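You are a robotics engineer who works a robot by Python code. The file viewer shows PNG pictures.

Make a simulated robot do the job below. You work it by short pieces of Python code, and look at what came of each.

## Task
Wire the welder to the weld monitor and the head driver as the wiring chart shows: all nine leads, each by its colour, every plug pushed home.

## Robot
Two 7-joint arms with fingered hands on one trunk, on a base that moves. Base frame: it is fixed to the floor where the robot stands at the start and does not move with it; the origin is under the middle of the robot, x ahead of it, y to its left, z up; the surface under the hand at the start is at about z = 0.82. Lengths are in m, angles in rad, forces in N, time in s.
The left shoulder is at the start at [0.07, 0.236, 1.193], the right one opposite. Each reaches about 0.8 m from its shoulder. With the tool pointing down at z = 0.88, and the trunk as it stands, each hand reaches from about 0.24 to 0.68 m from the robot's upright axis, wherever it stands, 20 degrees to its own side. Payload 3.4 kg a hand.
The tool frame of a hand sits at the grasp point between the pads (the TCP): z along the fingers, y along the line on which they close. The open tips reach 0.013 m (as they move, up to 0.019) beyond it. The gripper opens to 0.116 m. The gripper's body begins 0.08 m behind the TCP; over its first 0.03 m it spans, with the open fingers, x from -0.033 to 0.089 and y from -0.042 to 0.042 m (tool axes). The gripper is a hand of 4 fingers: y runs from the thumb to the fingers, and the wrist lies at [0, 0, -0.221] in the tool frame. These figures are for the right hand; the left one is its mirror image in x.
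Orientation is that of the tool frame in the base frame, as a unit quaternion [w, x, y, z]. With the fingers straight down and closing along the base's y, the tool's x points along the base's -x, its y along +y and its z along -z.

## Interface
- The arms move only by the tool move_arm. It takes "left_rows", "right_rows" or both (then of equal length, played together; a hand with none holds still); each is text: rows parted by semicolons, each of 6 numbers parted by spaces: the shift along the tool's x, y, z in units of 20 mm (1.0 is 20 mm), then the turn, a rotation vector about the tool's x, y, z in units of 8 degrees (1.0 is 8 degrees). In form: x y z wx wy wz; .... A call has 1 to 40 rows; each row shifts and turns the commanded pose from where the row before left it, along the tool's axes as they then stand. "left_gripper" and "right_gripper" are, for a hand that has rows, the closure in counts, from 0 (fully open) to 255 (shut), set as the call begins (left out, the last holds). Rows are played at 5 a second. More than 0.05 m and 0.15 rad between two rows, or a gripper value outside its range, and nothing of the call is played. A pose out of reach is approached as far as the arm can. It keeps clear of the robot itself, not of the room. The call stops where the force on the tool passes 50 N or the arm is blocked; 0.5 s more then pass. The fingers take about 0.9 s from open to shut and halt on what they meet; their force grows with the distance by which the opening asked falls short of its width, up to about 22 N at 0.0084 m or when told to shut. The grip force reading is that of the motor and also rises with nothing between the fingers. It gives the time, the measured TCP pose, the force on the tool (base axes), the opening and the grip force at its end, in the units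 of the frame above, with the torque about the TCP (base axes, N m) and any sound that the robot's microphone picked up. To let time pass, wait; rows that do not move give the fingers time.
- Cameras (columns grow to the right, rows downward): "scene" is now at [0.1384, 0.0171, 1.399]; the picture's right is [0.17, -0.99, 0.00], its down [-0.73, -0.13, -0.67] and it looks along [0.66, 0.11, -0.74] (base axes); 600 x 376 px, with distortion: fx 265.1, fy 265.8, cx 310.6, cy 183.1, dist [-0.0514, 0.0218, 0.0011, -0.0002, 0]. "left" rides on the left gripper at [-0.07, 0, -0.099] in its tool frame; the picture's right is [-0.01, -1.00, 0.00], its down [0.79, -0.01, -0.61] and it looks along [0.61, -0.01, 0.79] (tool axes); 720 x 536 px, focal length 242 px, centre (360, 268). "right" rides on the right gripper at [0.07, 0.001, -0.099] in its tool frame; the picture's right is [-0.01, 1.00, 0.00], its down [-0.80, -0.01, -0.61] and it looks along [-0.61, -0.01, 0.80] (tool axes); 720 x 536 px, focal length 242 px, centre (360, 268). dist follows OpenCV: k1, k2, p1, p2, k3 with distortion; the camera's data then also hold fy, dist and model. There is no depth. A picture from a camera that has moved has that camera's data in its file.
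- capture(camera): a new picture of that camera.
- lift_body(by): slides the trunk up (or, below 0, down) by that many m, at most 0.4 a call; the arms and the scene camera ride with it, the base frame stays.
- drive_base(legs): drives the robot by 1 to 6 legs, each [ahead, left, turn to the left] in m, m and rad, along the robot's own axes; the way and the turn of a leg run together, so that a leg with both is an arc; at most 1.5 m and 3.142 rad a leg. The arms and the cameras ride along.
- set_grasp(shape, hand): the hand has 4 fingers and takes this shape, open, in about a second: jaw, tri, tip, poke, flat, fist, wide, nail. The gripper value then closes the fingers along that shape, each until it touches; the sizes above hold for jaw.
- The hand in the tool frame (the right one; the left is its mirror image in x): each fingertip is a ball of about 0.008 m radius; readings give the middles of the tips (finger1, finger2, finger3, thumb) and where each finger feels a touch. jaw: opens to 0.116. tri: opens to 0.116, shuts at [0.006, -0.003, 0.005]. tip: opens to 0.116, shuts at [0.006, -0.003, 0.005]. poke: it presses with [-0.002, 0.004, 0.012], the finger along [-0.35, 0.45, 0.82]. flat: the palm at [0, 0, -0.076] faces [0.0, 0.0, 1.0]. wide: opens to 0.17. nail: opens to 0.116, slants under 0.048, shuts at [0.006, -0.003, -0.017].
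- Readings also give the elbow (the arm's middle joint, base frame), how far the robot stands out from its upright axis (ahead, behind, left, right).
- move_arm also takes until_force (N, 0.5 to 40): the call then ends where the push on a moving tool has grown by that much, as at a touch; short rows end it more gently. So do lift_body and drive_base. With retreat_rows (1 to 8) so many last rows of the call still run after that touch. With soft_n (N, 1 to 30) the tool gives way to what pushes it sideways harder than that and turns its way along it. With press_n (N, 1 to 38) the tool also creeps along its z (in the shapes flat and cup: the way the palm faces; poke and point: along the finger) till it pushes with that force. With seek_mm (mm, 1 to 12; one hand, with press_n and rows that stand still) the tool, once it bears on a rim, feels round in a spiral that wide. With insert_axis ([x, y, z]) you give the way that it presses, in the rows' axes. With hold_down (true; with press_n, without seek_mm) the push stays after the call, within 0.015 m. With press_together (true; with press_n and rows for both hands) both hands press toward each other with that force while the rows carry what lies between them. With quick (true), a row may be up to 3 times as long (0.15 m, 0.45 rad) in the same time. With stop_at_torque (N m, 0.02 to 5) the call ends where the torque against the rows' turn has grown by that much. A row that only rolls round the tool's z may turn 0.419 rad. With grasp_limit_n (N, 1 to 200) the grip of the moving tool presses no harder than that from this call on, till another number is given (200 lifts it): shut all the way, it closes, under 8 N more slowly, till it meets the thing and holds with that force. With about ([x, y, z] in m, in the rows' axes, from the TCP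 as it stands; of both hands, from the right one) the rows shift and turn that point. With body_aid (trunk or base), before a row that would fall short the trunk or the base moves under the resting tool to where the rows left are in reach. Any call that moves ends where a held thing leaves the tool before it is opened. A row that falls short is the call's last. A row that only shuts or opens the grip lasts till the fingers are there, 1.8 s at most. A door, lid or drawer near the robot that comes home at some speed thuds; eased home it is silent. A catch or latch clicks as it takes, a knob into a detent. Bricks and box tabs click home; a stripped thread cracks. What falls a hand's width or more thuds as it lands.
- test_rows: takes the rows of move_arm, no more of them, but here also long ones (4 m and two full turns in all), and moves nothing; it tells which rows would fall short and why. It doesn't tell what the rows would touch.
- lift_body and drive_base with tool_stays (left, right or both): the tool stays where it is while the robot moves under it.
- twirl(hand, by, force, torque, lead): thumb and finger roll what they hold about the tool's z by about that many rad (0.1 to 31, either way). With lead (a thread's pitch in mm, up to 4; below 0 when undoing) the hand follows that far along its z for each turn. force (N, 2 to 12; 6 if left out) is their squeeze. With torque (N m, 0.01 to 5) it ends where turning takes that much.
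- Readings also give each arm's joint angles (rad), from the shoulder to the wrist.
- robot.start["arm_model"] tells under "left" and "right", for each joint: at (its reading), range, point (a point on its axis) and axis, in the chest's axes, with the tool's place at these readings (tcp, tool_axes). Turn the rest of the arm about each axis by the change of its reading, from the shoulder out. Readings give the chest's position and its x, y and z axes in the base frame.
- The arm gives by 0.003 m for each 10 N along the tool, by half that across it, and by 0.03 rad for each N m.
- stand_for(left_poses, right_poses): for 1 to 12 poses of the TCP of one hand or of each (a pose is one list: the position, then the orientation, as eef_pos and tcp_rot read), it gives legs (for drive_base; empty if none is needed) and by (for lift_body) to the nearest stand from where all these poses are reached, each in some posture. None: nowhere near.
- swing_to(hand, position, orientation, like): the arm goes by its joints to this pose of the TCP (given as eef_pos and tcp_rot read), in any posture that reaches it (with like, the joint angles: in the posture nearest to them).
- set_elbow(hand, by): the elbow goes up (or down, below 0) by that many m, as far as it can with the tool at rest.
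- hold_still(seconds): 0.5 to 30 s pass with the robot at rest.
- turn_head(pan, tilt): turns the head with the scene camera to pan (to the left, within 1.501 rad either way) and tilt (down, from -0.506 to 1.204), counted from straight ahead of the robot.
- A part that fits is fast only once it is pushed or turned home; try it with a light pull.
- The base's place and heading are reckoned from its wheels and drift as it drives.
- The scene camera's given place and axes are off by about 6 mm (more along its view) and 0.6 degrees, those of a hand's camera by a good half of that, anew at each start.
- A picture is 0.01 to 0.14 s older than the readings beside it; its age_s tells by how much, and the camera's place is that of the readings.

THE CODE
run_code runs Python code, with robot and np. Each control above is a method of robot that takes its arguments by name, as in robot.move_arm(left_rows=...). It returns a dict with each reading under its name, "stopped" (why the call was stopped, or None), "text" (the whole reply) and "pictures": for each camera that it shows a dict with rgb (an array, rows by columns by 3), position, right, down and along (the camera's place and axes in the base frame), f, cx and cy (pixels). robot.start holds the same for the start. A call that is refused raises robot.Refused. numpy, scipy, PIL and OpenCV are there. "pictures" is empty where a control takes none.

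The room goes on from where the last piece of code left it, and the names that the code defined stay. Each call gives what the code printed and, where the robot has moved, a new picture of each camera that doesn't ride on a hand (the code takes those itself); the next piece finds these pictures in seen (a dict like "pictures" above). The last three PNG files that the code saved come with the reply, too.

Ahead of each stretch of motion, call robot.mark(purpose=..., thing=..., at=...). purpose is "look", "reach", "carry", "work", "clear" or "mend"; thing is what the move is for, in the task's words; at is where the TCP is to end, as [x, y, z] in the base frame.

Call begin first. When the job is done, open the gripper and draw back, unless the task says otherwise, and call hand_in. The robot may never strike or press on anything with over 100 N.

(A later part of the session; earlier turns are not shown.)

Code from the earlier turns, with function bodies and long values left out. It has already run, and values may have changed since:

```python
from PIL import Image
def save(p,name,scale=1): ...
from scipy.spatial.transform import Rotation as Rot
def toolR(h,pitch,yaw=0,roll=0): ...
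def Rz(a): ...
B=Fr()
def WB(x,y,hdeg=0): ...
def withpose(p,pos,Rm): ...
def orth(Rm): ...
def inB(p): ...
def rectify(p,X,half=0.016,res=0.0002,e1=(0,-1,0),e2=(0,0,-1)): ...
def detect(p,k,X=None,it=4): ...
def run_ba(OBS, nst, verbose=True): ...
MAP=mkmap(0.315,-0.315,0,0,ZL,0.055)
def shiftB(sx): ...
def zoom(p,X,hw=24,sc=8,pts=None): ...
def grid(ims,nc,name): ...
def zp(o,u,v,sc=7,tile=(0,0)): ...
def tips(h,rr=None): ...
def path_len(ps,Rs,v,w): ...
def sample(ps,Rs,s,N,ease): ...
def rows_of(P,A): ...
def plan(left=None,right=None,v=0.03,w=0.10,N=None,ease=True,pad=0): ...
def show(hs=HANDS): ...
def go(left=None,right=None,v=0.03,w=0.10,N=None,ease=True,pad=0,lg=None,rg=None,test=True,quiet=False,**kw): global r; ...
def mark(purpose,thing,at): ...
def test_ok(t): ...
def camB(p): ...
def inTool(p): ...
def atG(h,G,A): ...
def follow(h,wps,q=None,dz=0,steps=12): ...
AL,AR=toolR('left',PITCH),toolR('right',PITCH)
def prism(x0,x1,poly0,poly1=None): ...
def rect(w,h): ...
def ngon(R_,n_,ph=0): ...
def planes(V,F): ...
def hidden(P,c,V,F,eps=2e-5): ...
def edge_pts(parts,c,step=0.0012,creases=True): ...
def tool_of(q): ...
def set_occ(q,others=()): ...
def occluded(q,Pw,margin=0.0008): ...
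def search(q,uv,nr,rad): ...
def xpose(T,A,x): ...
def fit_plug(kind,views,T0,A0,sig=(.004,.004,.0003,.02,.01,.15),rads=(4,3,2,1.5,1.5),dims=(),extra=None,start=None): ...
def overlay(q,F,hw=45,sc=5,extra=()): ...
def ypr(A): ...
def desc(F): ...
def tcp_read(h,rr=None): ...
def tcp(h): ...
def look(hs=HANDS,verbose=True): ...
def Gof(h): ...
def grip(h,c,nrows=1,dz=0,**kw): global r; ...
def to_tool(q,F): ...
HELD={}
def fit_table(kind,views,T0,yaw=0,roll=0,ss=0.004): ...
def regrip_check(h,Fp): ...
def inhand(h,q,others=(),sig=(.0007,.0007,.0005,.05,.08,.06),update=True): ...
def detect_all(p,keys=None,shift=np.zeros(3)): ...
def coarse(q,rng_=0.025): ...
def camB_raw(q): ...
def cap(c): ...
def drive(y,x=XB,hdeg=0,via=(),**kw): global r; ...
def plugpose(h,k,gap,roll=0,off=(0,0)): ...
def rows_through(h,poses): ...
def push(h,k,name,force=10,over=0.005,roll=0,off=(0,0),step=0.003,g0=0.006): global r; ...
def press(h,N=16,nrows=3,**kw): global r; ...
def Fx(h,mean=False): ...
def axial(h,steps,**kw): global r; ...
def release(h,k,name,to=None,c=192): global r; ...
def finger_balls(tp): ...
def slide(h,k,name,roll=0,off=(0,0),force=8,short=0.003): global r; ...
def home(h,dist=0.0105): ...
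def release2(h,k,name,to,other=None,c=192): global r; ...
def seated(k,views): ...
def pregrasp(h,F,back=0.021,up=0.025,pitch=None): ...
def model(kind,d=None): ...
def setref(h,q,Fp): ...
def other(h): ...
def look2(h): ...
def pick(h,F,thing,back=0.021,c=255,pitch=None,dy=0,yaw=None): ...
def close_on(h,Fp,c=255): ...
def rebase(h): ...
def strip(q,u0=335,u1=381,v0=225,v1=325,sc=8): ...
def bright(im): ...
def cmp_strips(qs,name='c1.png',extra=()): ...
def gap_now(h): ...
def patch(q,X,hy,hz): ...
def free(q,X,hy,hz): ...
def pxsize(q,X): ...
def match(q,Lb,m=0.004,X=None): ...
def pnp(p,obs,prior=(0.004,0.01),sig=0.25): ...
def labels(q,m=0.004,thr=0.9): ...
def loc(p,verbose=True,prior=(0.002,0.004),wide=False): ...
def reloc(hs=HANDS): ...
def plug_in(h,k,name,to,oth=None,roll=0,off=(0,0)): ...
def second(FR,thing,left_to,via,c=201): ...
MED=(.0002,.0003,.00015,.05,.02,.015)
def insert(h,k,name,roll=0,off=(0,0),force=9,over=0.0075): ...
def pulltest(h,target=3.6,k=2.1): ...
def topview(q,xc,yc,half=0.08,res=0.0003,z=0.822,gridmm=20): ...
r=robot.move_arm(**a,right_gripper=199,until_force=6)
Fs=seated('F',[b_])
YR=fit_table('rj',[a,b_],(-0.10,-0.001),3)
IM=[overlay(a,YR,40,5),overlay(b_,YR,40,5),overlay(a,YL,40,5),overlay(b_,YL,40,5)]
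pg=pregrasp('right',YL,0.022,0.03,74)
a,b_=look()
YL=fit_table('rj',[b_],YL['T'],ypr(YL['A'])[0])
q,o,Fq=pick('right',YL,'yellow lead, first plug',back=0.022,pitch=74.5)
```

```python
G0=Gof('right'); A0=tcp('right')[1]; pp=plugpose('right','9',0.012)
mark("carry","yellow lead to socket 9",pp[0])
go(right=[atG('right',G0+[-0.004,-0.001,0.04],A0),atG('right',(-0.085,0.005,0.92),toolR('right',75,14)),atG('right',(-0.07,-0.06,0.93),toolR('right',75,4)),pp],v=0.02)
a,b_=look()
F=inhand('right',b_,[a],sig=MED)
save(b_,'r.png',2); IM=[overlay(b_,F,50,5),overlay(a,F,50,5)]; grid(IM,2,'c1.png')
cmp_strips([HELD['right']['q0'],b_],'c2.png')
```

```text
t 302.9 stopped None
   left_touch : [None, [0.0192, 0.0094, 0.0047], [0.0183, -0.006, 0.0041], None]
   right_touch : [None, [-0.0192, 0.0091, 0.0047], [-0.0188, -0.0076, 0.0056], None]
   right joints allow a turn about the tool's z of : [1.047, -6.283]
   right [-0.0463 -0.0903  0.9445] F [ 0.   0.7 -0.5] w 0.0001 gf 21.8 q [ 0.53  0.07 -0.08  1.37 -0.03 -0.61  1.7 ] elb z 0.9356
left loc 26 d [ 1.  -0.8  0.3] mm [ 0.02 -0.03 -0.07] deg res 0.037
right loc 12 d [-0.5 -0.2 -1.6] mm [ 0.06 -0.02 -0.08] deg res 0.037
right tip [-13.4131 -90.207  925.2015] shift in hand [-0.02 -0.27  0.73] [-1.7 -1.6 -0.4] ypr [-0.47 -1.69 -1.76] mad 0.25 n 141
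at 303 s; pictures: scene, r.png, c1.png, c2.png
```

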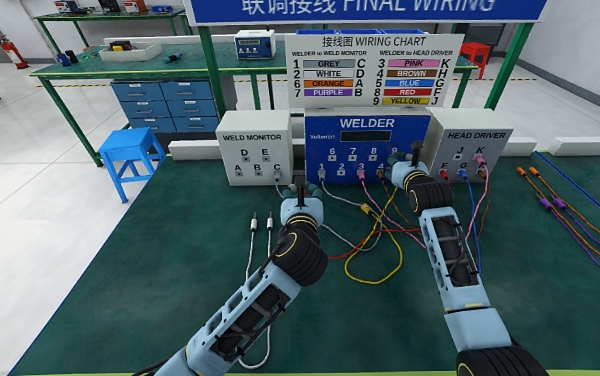

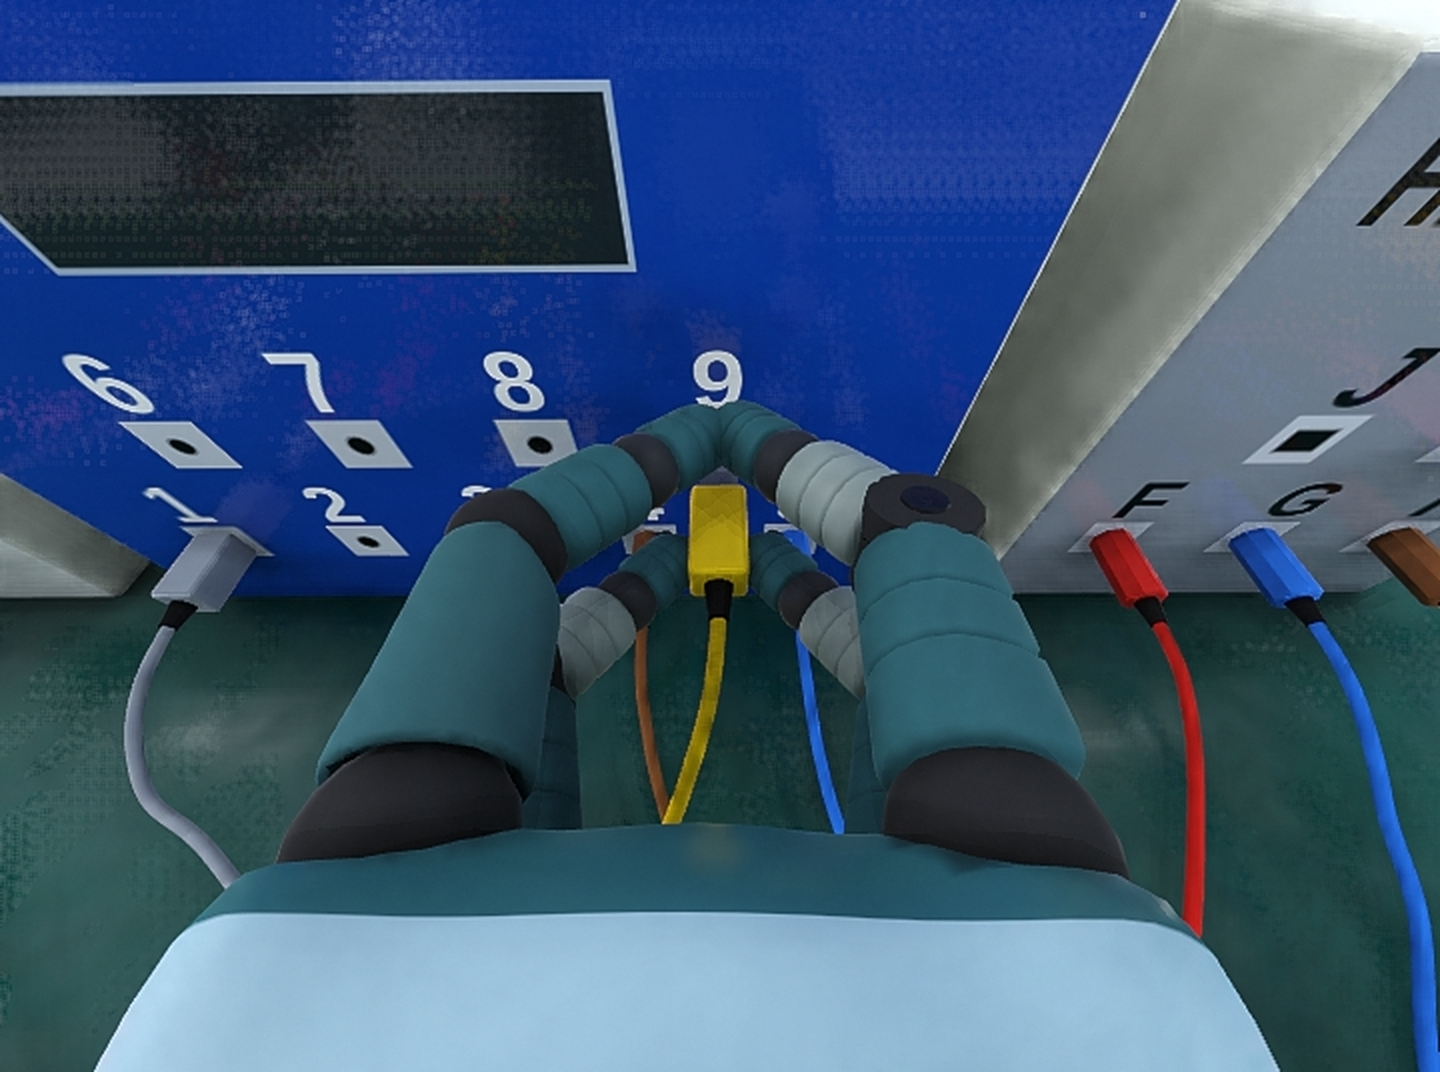

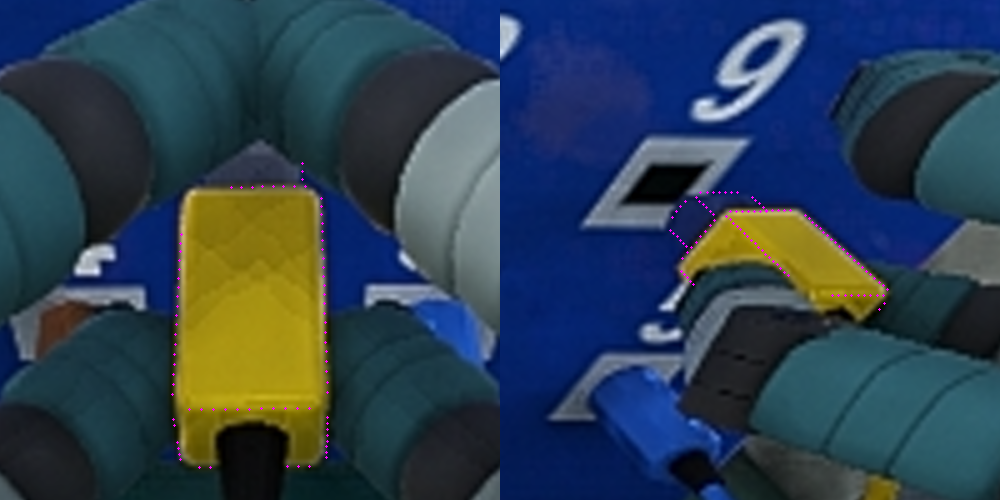

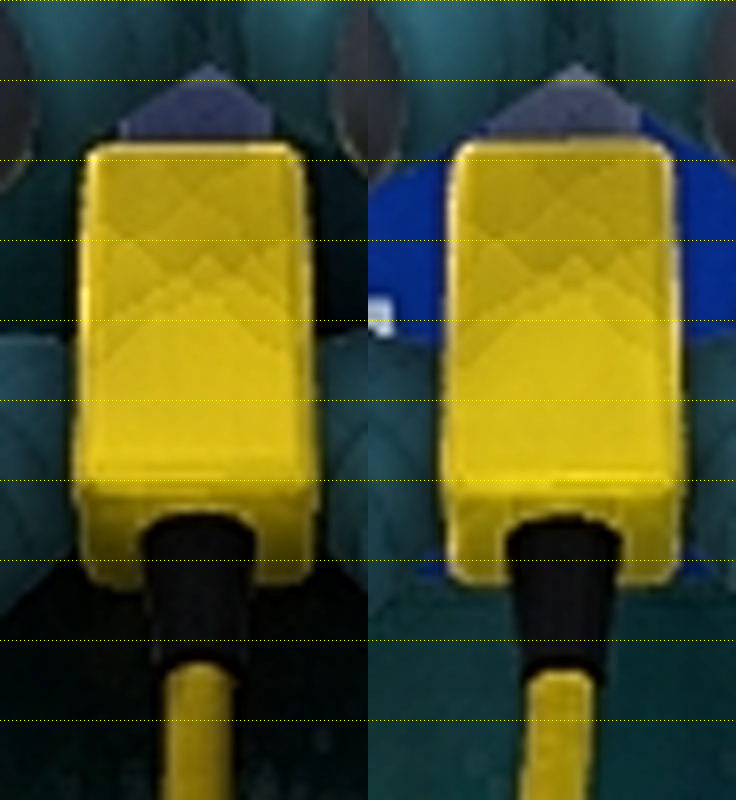

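```python
IM=[]
plug_in('right','9','yellow lead, plug in 9',[atG('right',(-0.085,-0.088,0.95),AR),atG('right',(-0.16,-0.05,0.945),toolR('right',75,8))])
a,b_=look(); Fs=seated('9',[b_,a]); IM.append(overlay(b_,Fs,48,5))
save(b_,'r.png',2); grid(IM,2,'c1.png')
Image.fromarray(np.hstack([topview(a,-0.15,0.0,0.13,0.0004),topview(b_,-0.15,0.0,0.13,0.0004)])).save('c2.png')
```

```text
t 304.6 stopped None
   left_touch : [None, [0.0189, 0.0086, 0.0048], [0.019, -0.006, 0.0039], None]
   right_touch : [None, [-0.019, 0.0089, 0.0047], [-0.0184, -0.0065, 0.0054], None]
   right joints allow a turn about the tool's z of : [1.222, -6.283]
   right [-0.0259 -0.0898  0.9434] F [-5.2 -0.7  0.5] w 0.0001 gf 22.1 q [ 0.63  0.07 -0.08  1.24  0.02 -0.6   1.68] elb z 0.9554
   short of the aim by 2.2 mm
   depth 6.4 mm
t 305.8 stopped None
   left_touch : [None, [0.0186, 0.0089, 0.0052], [0.0199, -0.0059, 0.004], None]
   right_touch : [None, [-0.0191, 0.0089, 0.0055], [-0.0187, -0.0069, 0.0055], None]
   right joints allow a turn about the tool's z of : [1.396, -6.283]
   heard : snap
   right [-0.0217 -0.0905  0.9429] F [-20.2   0.1  -1.7] w 0.0001 gf 22.4 q [ 0.66  0.07 -0.08  1.18  0.02 -0.58  1.67] elb z 0.9598
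t 307.0 stopped None
   left_touch : [None, [0.0187, 0.0095, 0.0054], [0.0191, -0.0061, 0.003], None]
   right_touch : [None, [-0.0182, 0.0089, 0.0056], [-0.0195, -0.0068, 0.005], None]
   right joints allow a turn about the tool's z of : [1.222, -6.283]
   right [-0.024 -0.089  0.942] F [ 3.5 -1.   0.9] w 0.0001 gf 21.6 q [ 0.63  0.07 -0.08  1.23  0.02 -0.59  1.67] elb z 0.9532
   pull 3.5 N
right tip [ 10.2488 -90.1378 923.5314] shift in hand [ 0.18 -0.12  0.83] [-0.1 -2.  -0.6] ypr [-0.24 -0.62  0.96] mad 0.18 n 62
   body gap 1.4 mm 8
Traceback (most recent call last):
  File "code87", line 3, in <module>
    plug_in('right','9','yellow lead, plug in 9',[atG('right',(-0.085,-0.088,0.95),AR),atG('right',(-0.16,-0.05,0.945),toolR('right',75,8))])
    ~~~~~~~^^^^^^^^^^^^^^^^^^^^^^^^^^^^^^^^^^^^^^^^^^^^^^^^^^^^^^^^^^^^^^^^^^^^^^^^^^^^^^^^^^^^^^^^^^^^^^^^^^^^^^^^^^^^^^^^^^^^^^^^^^^^^^^^^^
  File "code58", line 6, in plug_in
    save(q,'r.png',2); grid(IM,2,'c1.png'); raise RuntimeError('not confirmed: %s %s'%(ok,fx))
                                            ^^^^^^^^^^^^^^^^^^^^^^^^^^^^^^^^^^^^^^^^^^^^^^^^^^
RuntimeError: not confirmed: True 3.4582344601640527
at 307 s; pictures: scene, r.png, c1.png
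```

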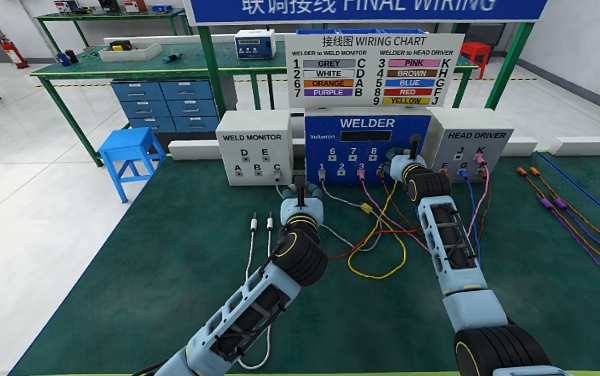

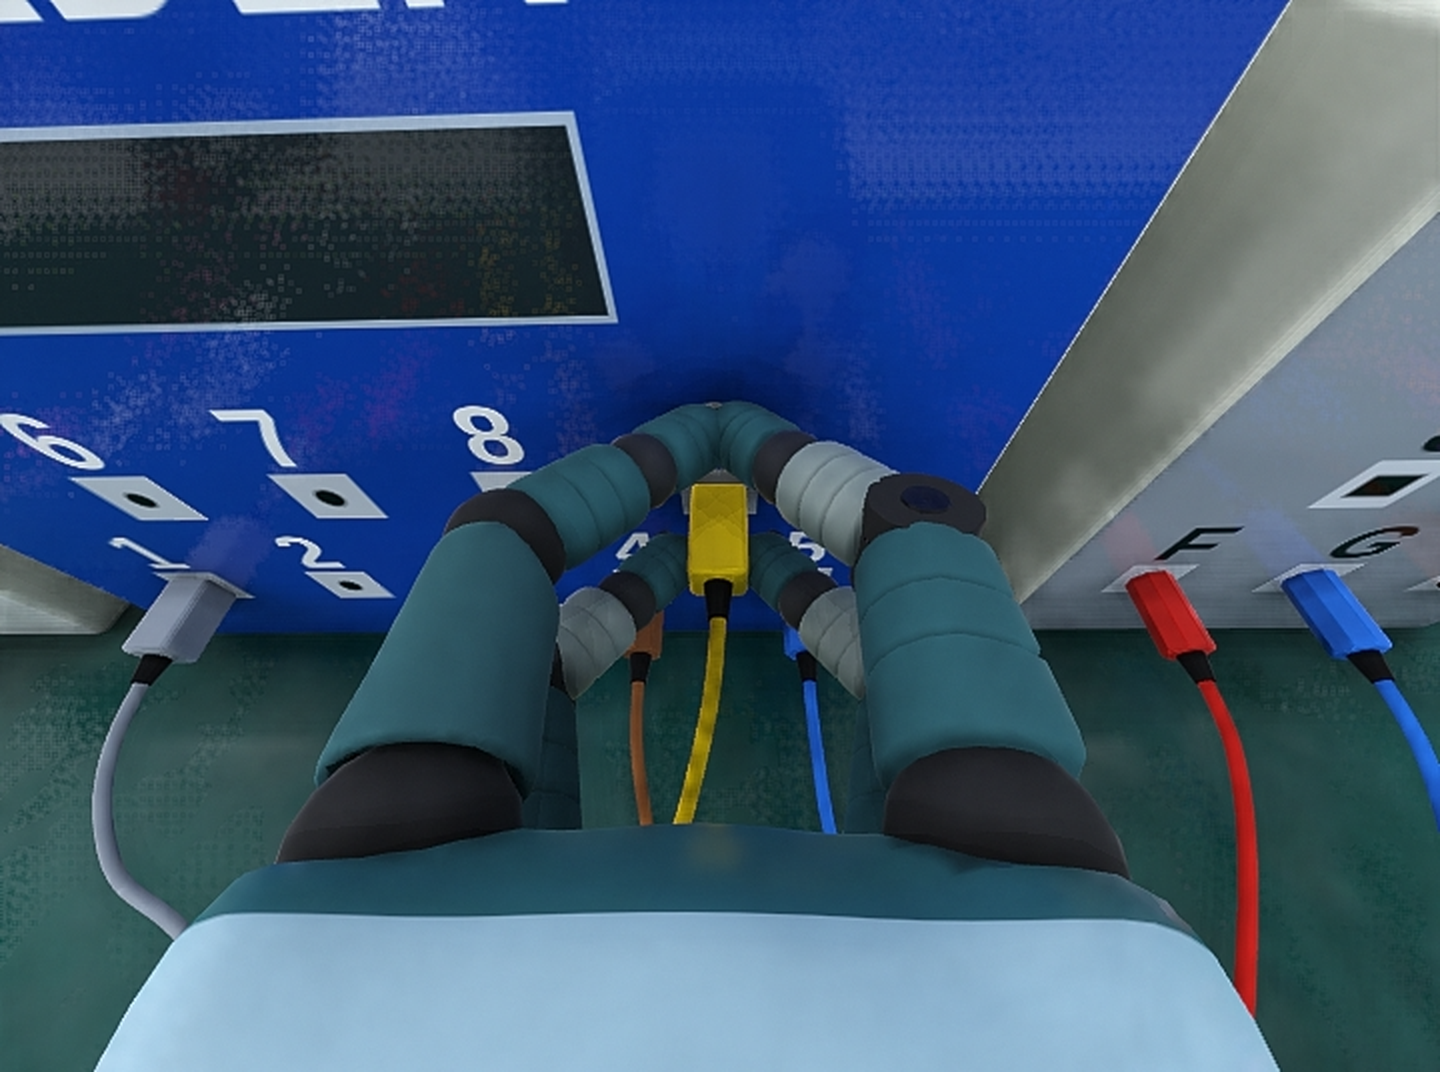

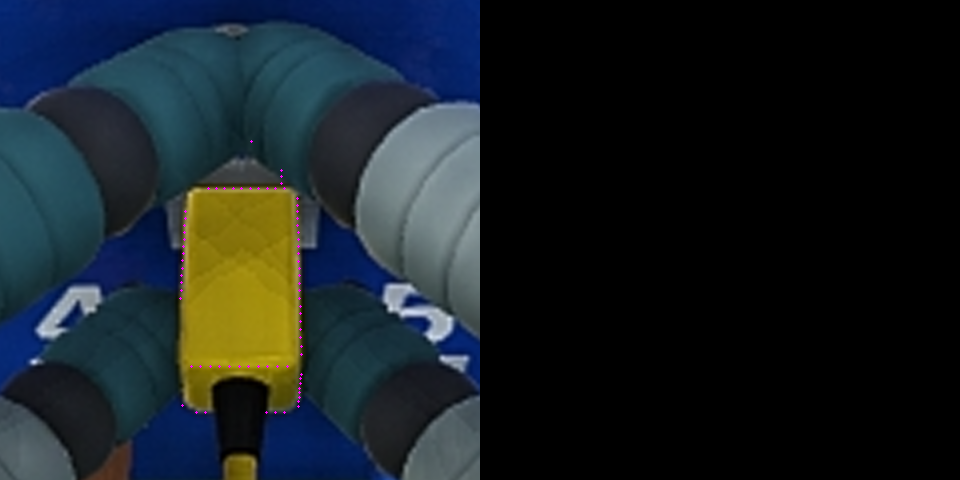

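```python
a,b_=look(); Fs=seated('9',[b_,a]); F1=seated('1',[b_,a]); F1b=seated('1',[b_]); FC=seated('C',[a])
grid([overlay(a,Fs,24,10),overlay(b_,Fs,24,10),overlay(a,F1,24,10),overlay(b_,F1,24,10)],2,'c1.png')
```

```text
left loc 25 d [ 0.1 -1.   0.8] mm [ 0.03 -0.01 -0.09] deg res 0.034
right loc 8 d [ 0.5 -0.5 -0.9] mm [-0.03 -0.11 -0.  ] deg res 0.046
seated 9 gap 1.6 mm T [-0.0016 -0.0902  0.9238] ypr [-0.47 -0.74  0.1 ] mad 0.12 n 108 sd [0.15 0.16 0.14 0.75 0.47 0.37]
seated 1 gap 0.3 mm T [-0.0003  0.1196  0.8689] ypr [-0.77 -1.36  1.8 ] mad 0.22 n 207 sd [0.13 0.18 0.17 0.61 0.5  0.5 ]
seated 1 gap 0.2 mm T [-0.0002  0.12    0.8687] ypr [-0.28 -1.08  2.13] mad 0.22 n 100 sd [0.22 0.31 0.25 0.66 0.7  0.83]
seated C gap -0.5 mm T [0.0005 0.2551 0.8686] ypr [ 0.12 -0.47 -0.28] mad 0.17 n 94 sd [0.64 0.24 0.36 0.97 0.76 0.69]
at 307 s; pictures: c1.png
```

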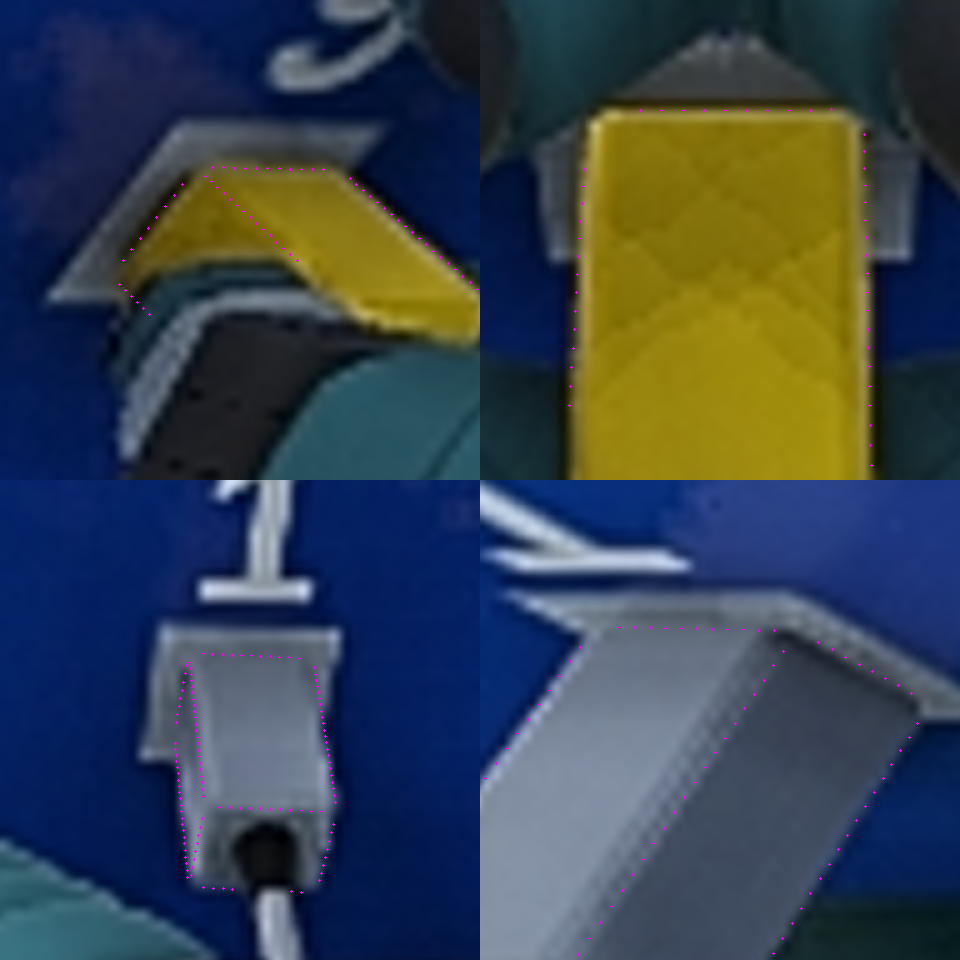

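```python
mark("work","yellow lead, plug in 9",tcp('right')[0]+[0.002,0,0])
axial('right',[0.0025,0.0025,0],until_force=14)
a,b_=look(); Fs=seated('9',[b_,a])
grid([overlay(a,Fs,24,10),overlay(b_,Fs,24,10)],2,'c1.png')
```

```text
t 307.8 stopped None
   left_touch : [None, [0.0187, 0.0093, 0.0048], [0.0191, -0.0063, 0.0038], None]
   right_touch : [None, [-0.0195, 0.0083, 0.0047], [-0.0192, -0.0081, 0.0049], None]
   right joints allow a turn about the tool's z of : [1.396, -6.283]
   right [-0.0216 -0.0899  0.9438] F [-3.5  1.5 -0.6] w 0.0001 gf 22.0 q [ 0.64  0.07 -0.08  1.21  0.02 -0.58  1.67] elb z 0.9554
left loc 25 d [ 1.4 -0.2  0.8] mm [ 0.01 -0.   -0.04] deg res 0.036
right loc 8 d [-0.6 -0.7 -1.7] mm [ 0.02  0.06 -0.08] deg res 0.06
seated 9 gap 1.7 mm T [-0.0017 -0.0903  0.9238] ypr [-0.09 -0.63  0.01] mad 0.12 n 106 sd [0.15 0.15 0.15 0.78 0.49 0.35]
at 308 s; pictures: scene, c1.png
```

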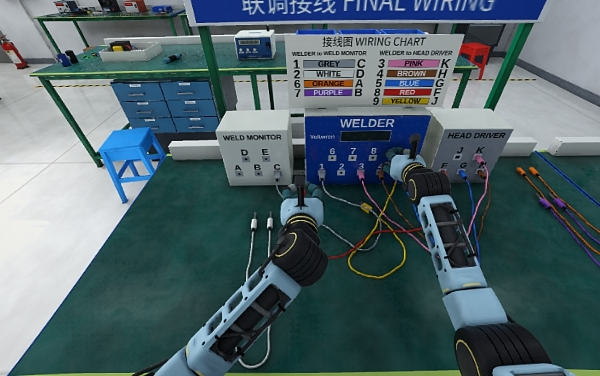

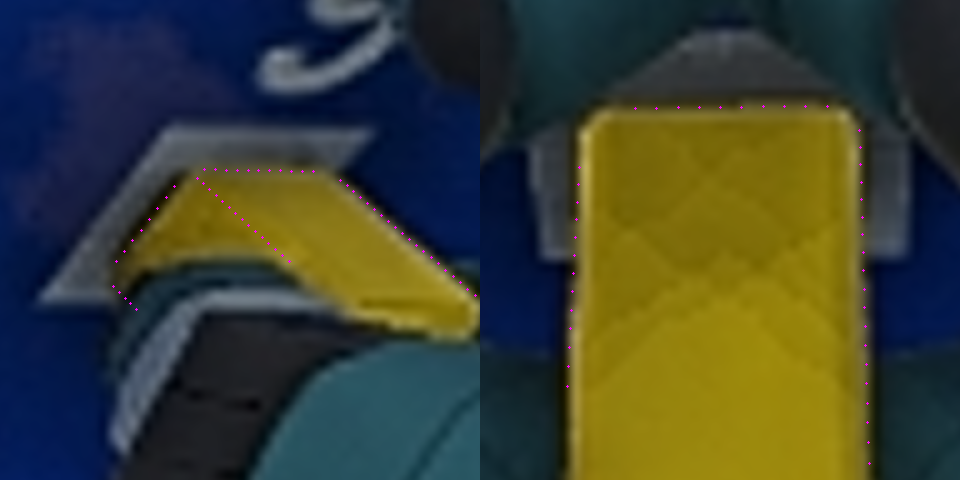

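```python
axial('right',[0.0025,0.0025,0.0025,0],until_force=20)
a,b_=look(); Fs=seated('9',[b_,a]); print(tcp('right')[0], ypr(tcp('right')[1]@AR.T))
T,A=tcp('right'); print((T+tips('right')@A.T).round(4))
grid([overlay(a,Fs,24,10),overlay(b_,Fs,24,10)],2,'c1.png'); save(a,'l.png',2)
```

```text
t 309.5 stopped stopped in row 4 (right hand): the force on the tool changed by as much as was asked; the commanded pose now lies on the row's line, as far along as the tool got
   left_touch : [None, [0.019, 0.0082, 0.005], [0.0183, -0.0061, 0.0039], None]
   right_touch : [None, [-0.0191, 0.0084, 0.0058], [-0.0188, -0.0072, 0.005], None]
   right joints allow a turn about the tool's z of : [1.396, -6.283]
   stopped in row 4 (right hand) : the force on the tool changed by as much as was asked; the commanded pose now lies on the row's line, as far along as the tool got
   right [-0.0213 -0.0905  0.9431] F [-8.5 -1.6  3.2] w 0.0001 gf 22.2 q [ 0.65  0.08 -0.1   1.19  0.02 -0.58  1.7 ] elb z 0.9599
left loc 25 d [ 1.5 -0.2  0.7] mm [ 0.01 -0.02 -0.05] deg res 0.04
right loc 8 d [ 0.8 -0.3 -0. ] mm [0.06 0.   0.02] deg res 0.049
seated 9 gap 0.9 mm T [-0.0009 -0.0901  0.9236] ypr [-0.31 -1.39  0.53] mad 0.19 n 116 sd [0.16 0.15 0.15 0.71 0.52 0.36]
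[-0.0217 -0.0911  0.9422] [0.24 2.72 0.97]
[[-0.0098 -0.0973  0.9575]
 [-0.0225 -0.1038  0.9226]
 [-0.0227 -0.0788  0.9226]
 [-0.0113 -0.0876  0.959 ]]
at 310 s; pictures: scene, c1.png, l.png
```

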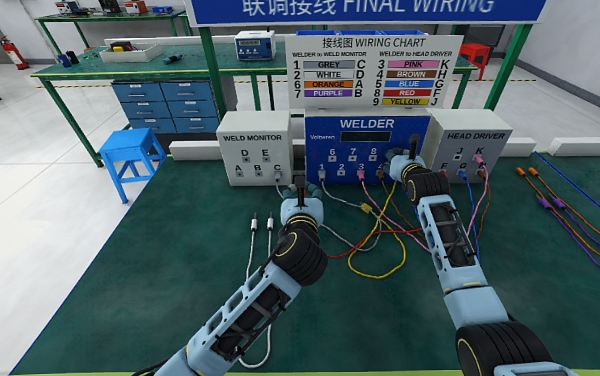

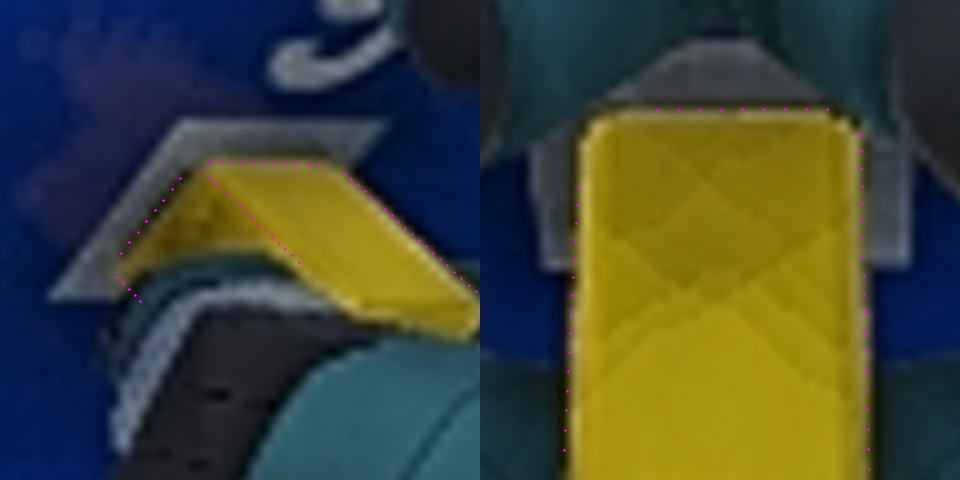

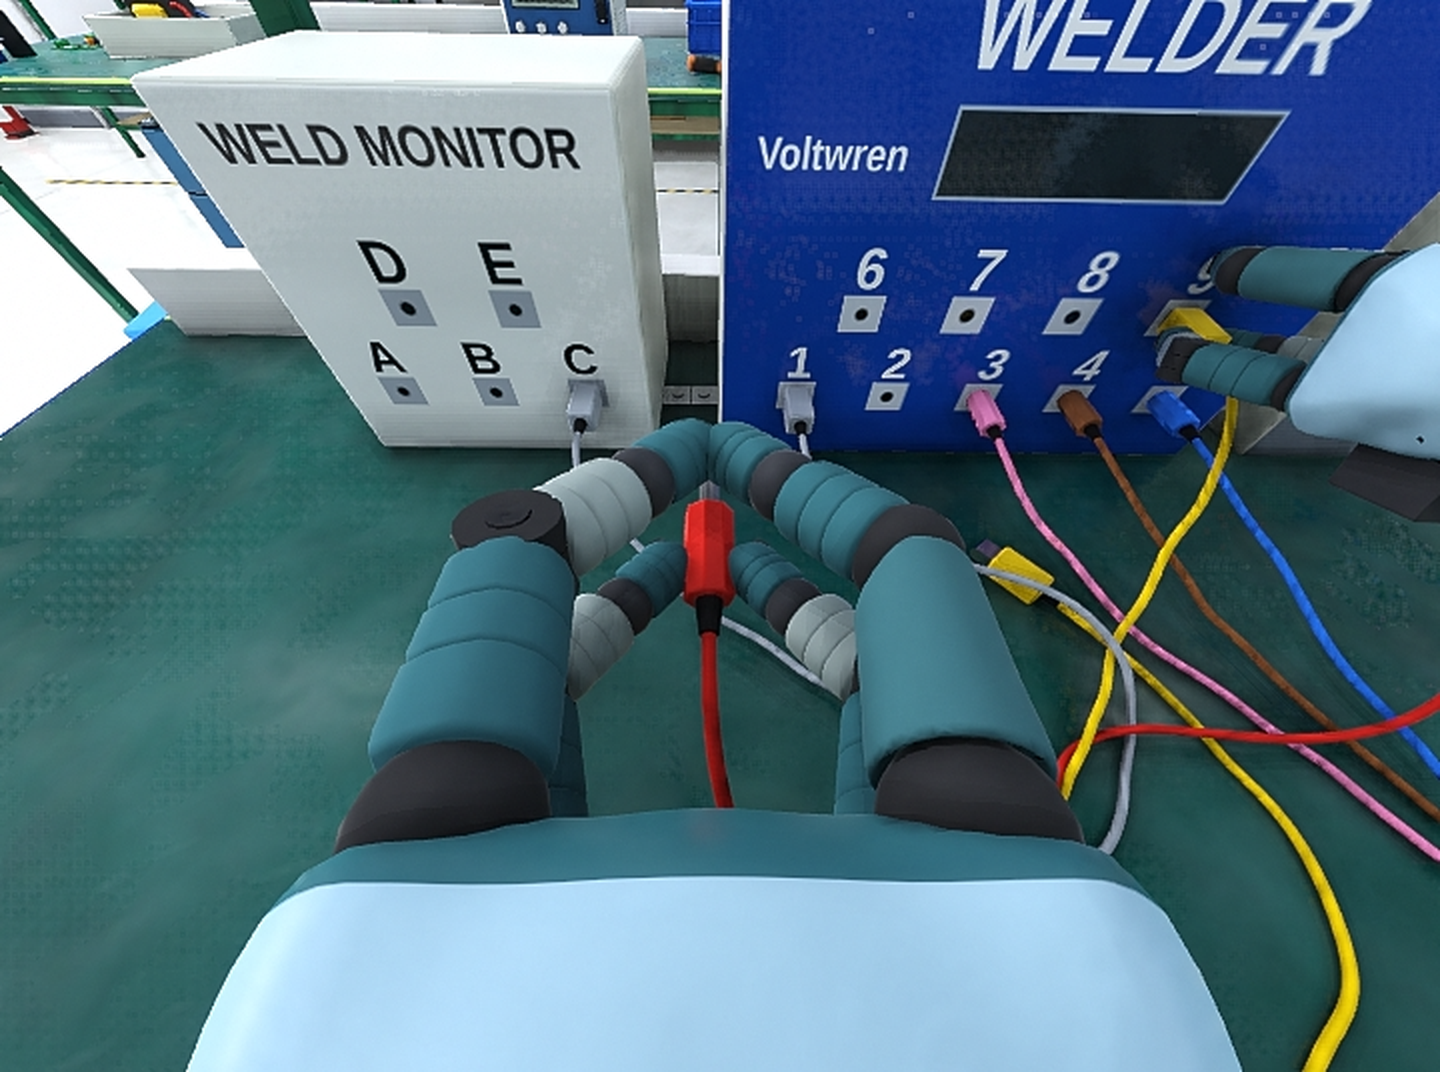

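```python
axial('right',[0.0027,0.0027,0.0027,0,0])
a,b_=look(); Fs=seated('9',[b_,a]); print(tcp('right')[0], ypr(tcp('right')[1]@AR.T))
T,A=tcp('right'); print((T+tips('right')@A.T).round(4))
grid([overlay(a,Fs,24,10),overlay(b_,Fs,24,10)],2,'c1.png')
```

```text
t 310.7 stopped None
   left_mean force : [0.23, -0.24, -0.63]
   left_touch : [None, [0.019, 0.0096, 0.0049], [0.0187, -0.0055, 0.0044], None]
   right_mean force : [23.35, 7.25, -0.35]
   right_touch : [None, [-0.0191, 0.0083, 0.005], [-0.0195, -0.0077, 0.0048], None]
   right joints allow a turn about the tool's z of : [1.571, -6.283]
   right [-0.022  -0.0904  0.9418] F [-25.2   1.1  -0.6] w 0.0001 gf 22.0 q [ 0.67  0.07 -0.1   1.16  0.02 -0.56  1.7 ] elb z 0.961
left loc 25 d [ 0.8  0.1 -0.3] mm [ 0.06  0.08 -0.07] deg res 0.04
right loc 8 d [-0.5 -0.6 -0.7] mm [ 0.04 -0.   -0.07] deg res 0.048
seated 9 gap 1.1 mm T [-0.0011 -0.0904  0.9235] ypr [ 0.18 -1.54  0.39] mad 0.13 n 101 sd [0.17 0.16 0.15 0.74 0.54 0.38]
[-0.0213 -0.0915  0.9422] [0.16 2.7  1.  ]
[[-0.0109 -0.0963  0.9582]
 [-0.0221 -0.1043  0.9226]
 [-0.0222 -0.0793  0.9227]
 [-0.0109 -0.0881  0.959 ]]
at 311 s; pictures: scene, c1.png
```

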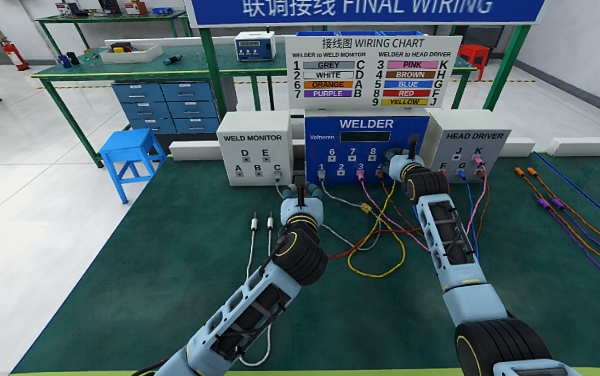

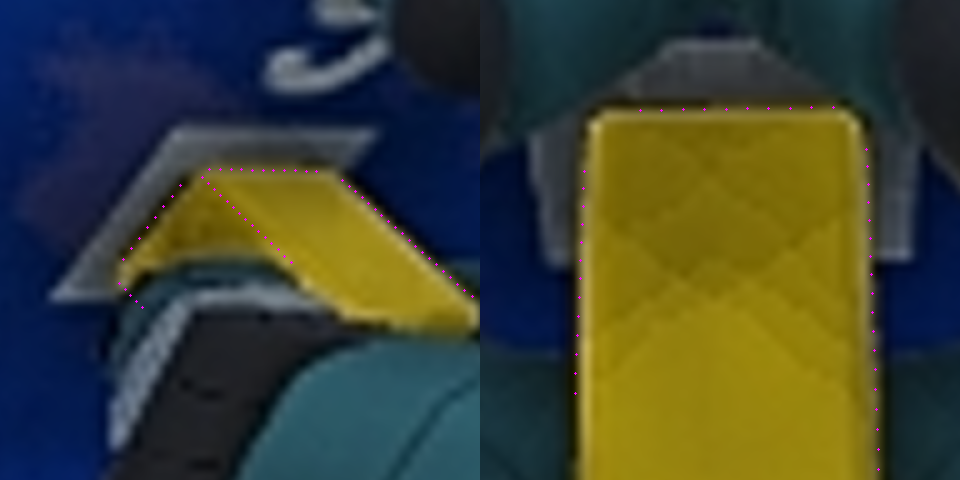

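```python
Fw=Rz(-B.h)@np.array(r['right_contact_force']); Tq=Rz(-B.h)@np.array(r['right_torque']); print(Fw,Tq,'lever z mm',Tq[1]/Fw[0]*1000,' plug axis below TCP', (MAP['9'][2]-tcp('right')[0][2])*1000)
for k in '1345': 
    try: seated(k,[a]); 
    except Exception as e: print(k,e)
seated('9',[a]); seated('9',[b_]); seated('1',[b_]); seated('F',[b_]); seated('G',[b_])
z1,_=zoom(a,MAP['9']+[-0.01,0,0.02],40,12); 
Image.fromarray(bright(z1) if False else np.clip(z1*1.8,0,255).astype('uint8')).save('c1.png')
```

```text
[-25.1856   1.1196  -0.6   ] [ 0.0848 -0.0302 -0.09  ] lever z mm 1.1995916804133597  plug axis below TCP -18.601654535261748
seated 1 gap 0.3 mm T [-0.0003  0.1197  0.8687] ypr [-0.63 -0.6   0.34] mad 0.20 n 110 sd [0.73 0.22 0.38 0.88 0.91 0.63]
seated 3 gap 0.4 mm T [-0.0004 -0.0001  0.8686] ypr [ -0.79  -0.8  -11.15] mad 0.14 n 95 sd [0.64 0.29 0.32 1.95 0.92 0.76]
seated 4 gap -0.1 mm T [ 0.0001 -0.0601  0.8687] ypr [ 0.22  0.35 -6.2 ] mad 0.32 n 108 sd [0.56 0.32 0.29 3.36 0.82 0.84]
seated 5 gap -0.3 mm T [ 0.0003 -0.1201  0.8687] ypr [ 0.33  0.57 35.06] mad 0.21 n 105 sd [0.52 0.34 0.26 2.   0.61 1.04]
seated 9 gap 1.5 mm T [-0.0015 -0.0901  0.9236] ypr [-0.34 -1.19 -0.06] mad 0.18 n 43 sd [0.55 0.36 0.23 0.87 0.81 1.05]
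seated 9 gap 1.1 mm T [-0.0011 -0.0903  0.9234] ypr [0.31 0.12 0.42] mad 0.17 n 59 sd [0.3  0.18 0.34 0.88 0.77 0.41]
seated 1 gap 0.3 mm T [-0.0003  0.12    0.8687] ypr [-0.41 -0.98  2.12] mad 0.22 n 100 sd [0.21 0.31 0.26 0.68 0.69 0.81]
seated F gap 0.0 mm T [-0.     -0.2548  0.8686] ypr [ -0.13  -0.36 -15.66] mad 0.26 n 83 sd [0.22 0.28 0.29 1.57 0.91 0.68]
seated G gap -0.1 mm T [ 0.0001 -0.315   0.8685] ypr [-0.25 -1.1  -9.84] mad 0.17 n 112 sd [0.25 0.32 0.25 0.88 0.75 0.81]
at 311 s; pictures: c1.png
```

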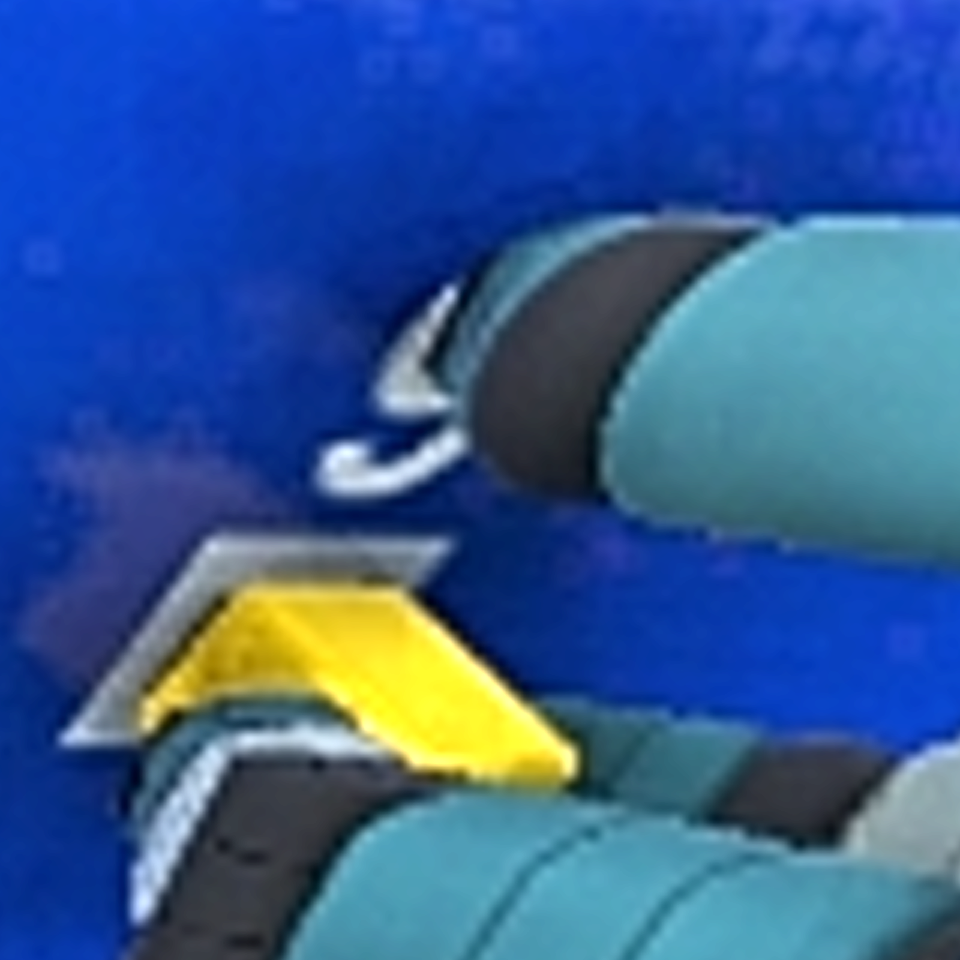

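```python
def lever(h):
    Fw=Rz(-B.h)@np.array(r[h+'_contact_force']); Tq=Rz(-B.h)@np.array(r[h+'_torque']); print('   F',Fw.round(1),'lever z mm %.1f'%(Tq[1]/Fw[0]*1000)); return Tq[1]/Fw[0]
G0=Gof('right'); A0=tcp('right')[1]; A1=Rot.from_euler('y',-6,degrees=True).as_matrix()@A0
go(right=[atG('right',G0+[-0.001,0,0],A1)],N=5,pad=1,ease=False)
lever('right')
a,b_=look(); Fs=seated('9',[b_,a]); print(tcp('right')[0], ypr(tcp('right')[1]@AR.T))
T,A=tcp('right'); print((T+tips('right')@A.T).round(4))
grid([overlay(a,Fs,24,10),overlay(b_,Fs,24,10)],2,'c1.png')
```

```text
t 312.1 stopped None
   left_touch : [None, [0.0194, 0.0092, 0.0049], [0.0187, -0.0058, 0.0037], None]
   right_touch : [None, [-0.019, 0.0082, 0.0037], [-0.0178, -0.0081, 0.0038], None]
   right joints allow a turn about the tool's z of : [1.396, -6.283]
   right [-0.022  -0.09    0.9416] F [-18.9   0.9   2.1] w 0.0001 gf 22.0 q [ 0.62  0.06 -0.08  1.16 -0.01 -0.44  1.7 ] elb z 0.955
   F [-18.9   0.9   2.1] lever z mm -21.5
left loc 25 d [0.9 0.3 0.8] mm [-0.03  0.13 -0.11] deg res 0.043
right loc 8 d [ 0.1 -0.8 -1.1] mm [-0.04  0.03 -0.18] deg res 0.038
seated 9 gap 0.4 mm T [-0.0004 -0.0903  0.9237] ypr [-0.18 -2.49  0.25] mad 0.18 n 120 sd [0.15 0.15 0.16 0.76 0.44 0.35]
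[-0.0214 -0.0912  0.9419] [ 0.27 -2.35  0.74]
[[-0.012  -0.0971  0.9599]
 [-0.0218 -0.1041  0.9223]
 [-0.0207 -0.079   0.9223]
 [-0.0138 -0.0875  0.9599]]
at 312 s; pictures: scene, c1.png
```

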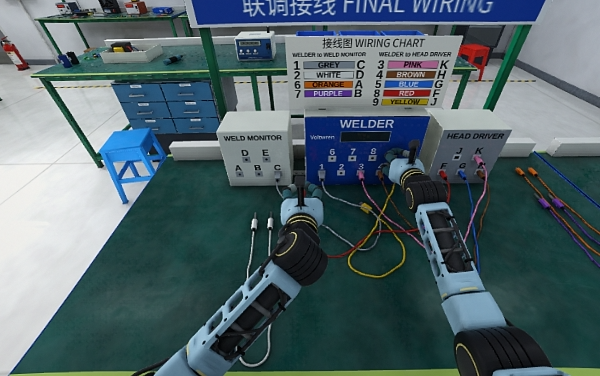

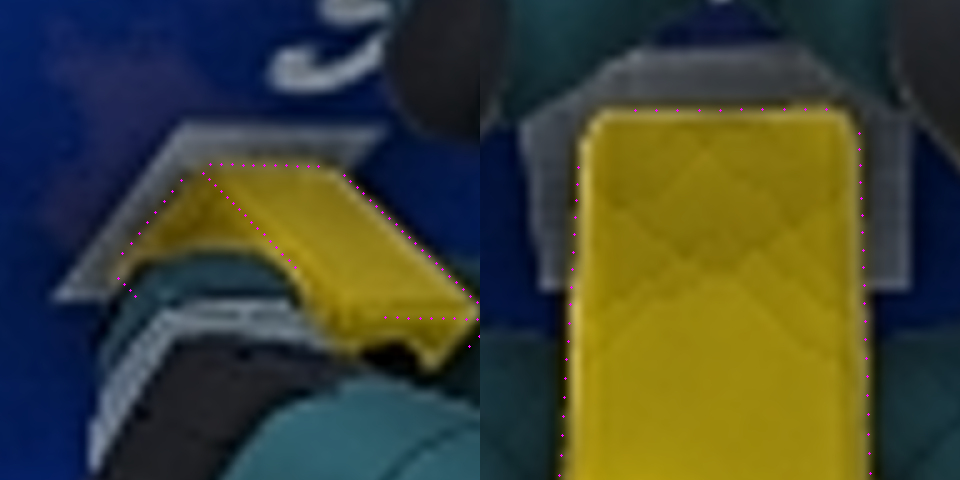

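```python
fx=pulltest('right',target=2.8)
assert fx>1.0
release2('right','9','yellow lead, plug in 9',[atG('right',(-0.085,-0.088,0.95),AR),atG('right',(-0.16,-0.05,0.945),toolR('right',76,10))])
a,b_=look(); Fs=seated('9',[b_,a]); IM=[overlay(b_,Fs,30,8),overlay(a,Fs,30,8)]
save(b_,'r.png',2); grid(IM,2,'c1.png')
Image.fromarray(np.hstack([topview(a,-0.15,0.0,0.13,0.0004),topview(b_,-0.15,0.0,0.13,0.0004)])).save('c2.png')
```

```text
t 313.3 stopped None
   left_touch : [None, [0.0194, 0.0086, 0.0057], [0.0196, -0.0067, 0.0041], None]
   right_touch : [None, [-0.0188, 0.0078, 0.0047], [-0.0189, -0.0083, 0.0044], None]
   right joints allow a turn about the tool's z of : [1.222, -6.283]
   right [-0.0216 -0.0896  0.9413] F [-0.9  0.4  2.1] w 0.0001 gf 22.1 q [ 0.6   0.06 -0.08  1.2  -0.01 -0.44  1.7 ] elb z 0.9496
t 314.1 stopped None
   left_touch : [None, [0.0195, 0.0088, 0.0049], [0.0192, -0.0059, 0.0045], None]
   right_touch : [None, [-0.0193, 0.0085, 0.0049], [-0.0189, -0.0076, 0.0043], None]
   right joints allow a turn about the tool's z of : [1.222, -6.283]
   right [-0.0226 -0.0891  0.9414] F [4.5 0.7 3.2] w 0.0001 gf 21.9 q [ 0.59  0.06 -0.08  1.21 -0.02 -0.43  1.7 ] elb z 0.9469
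   pull 4.5 N
t 317.9 stopped None
   left_touch : [None, [0.0191, 0.0094, 0.0045], [0.0189, -0.0057, 0.0036], None]
   right joints allow a turn about the tool's z of : [0.873, -6.283]
   left [-0.1906  0.1703  0.9654] F [0.5 0.5 0.1] w 0.0 gf 21.9 q [ 0.42  0.08 -0.78  1.8  -0.61 -1.12  2.47] elb z 0.9157
   right [-0.1636 -0.0522  0.9646] F [-0.6  0.4  0.1] w 0.0286 gf 0.0 q [ 0.16  0.19 -0.12  1.95  0.19 -0.75  1.62] elb z 0.8973
left loc 26 d [0.5 0.1 1.7] mm [-0.    0.02 -0.04] deg res 0.037
right loc 28 d [ 0.1 -1.5 -1.1] mm [-0.06 -0.13 -0.15] deg res 0.056
seated 9 gap 1.1 mm T [-0.0011 -0.0901  0.9236] ypr [-0.42 -2.6  -0.62] mad 0.25 n 224 sd [0.25 0.13 0.14 0.57 0.41 0.4 ]
at 318 s; pictures: scene, r.png, c1.png, c2.png
```

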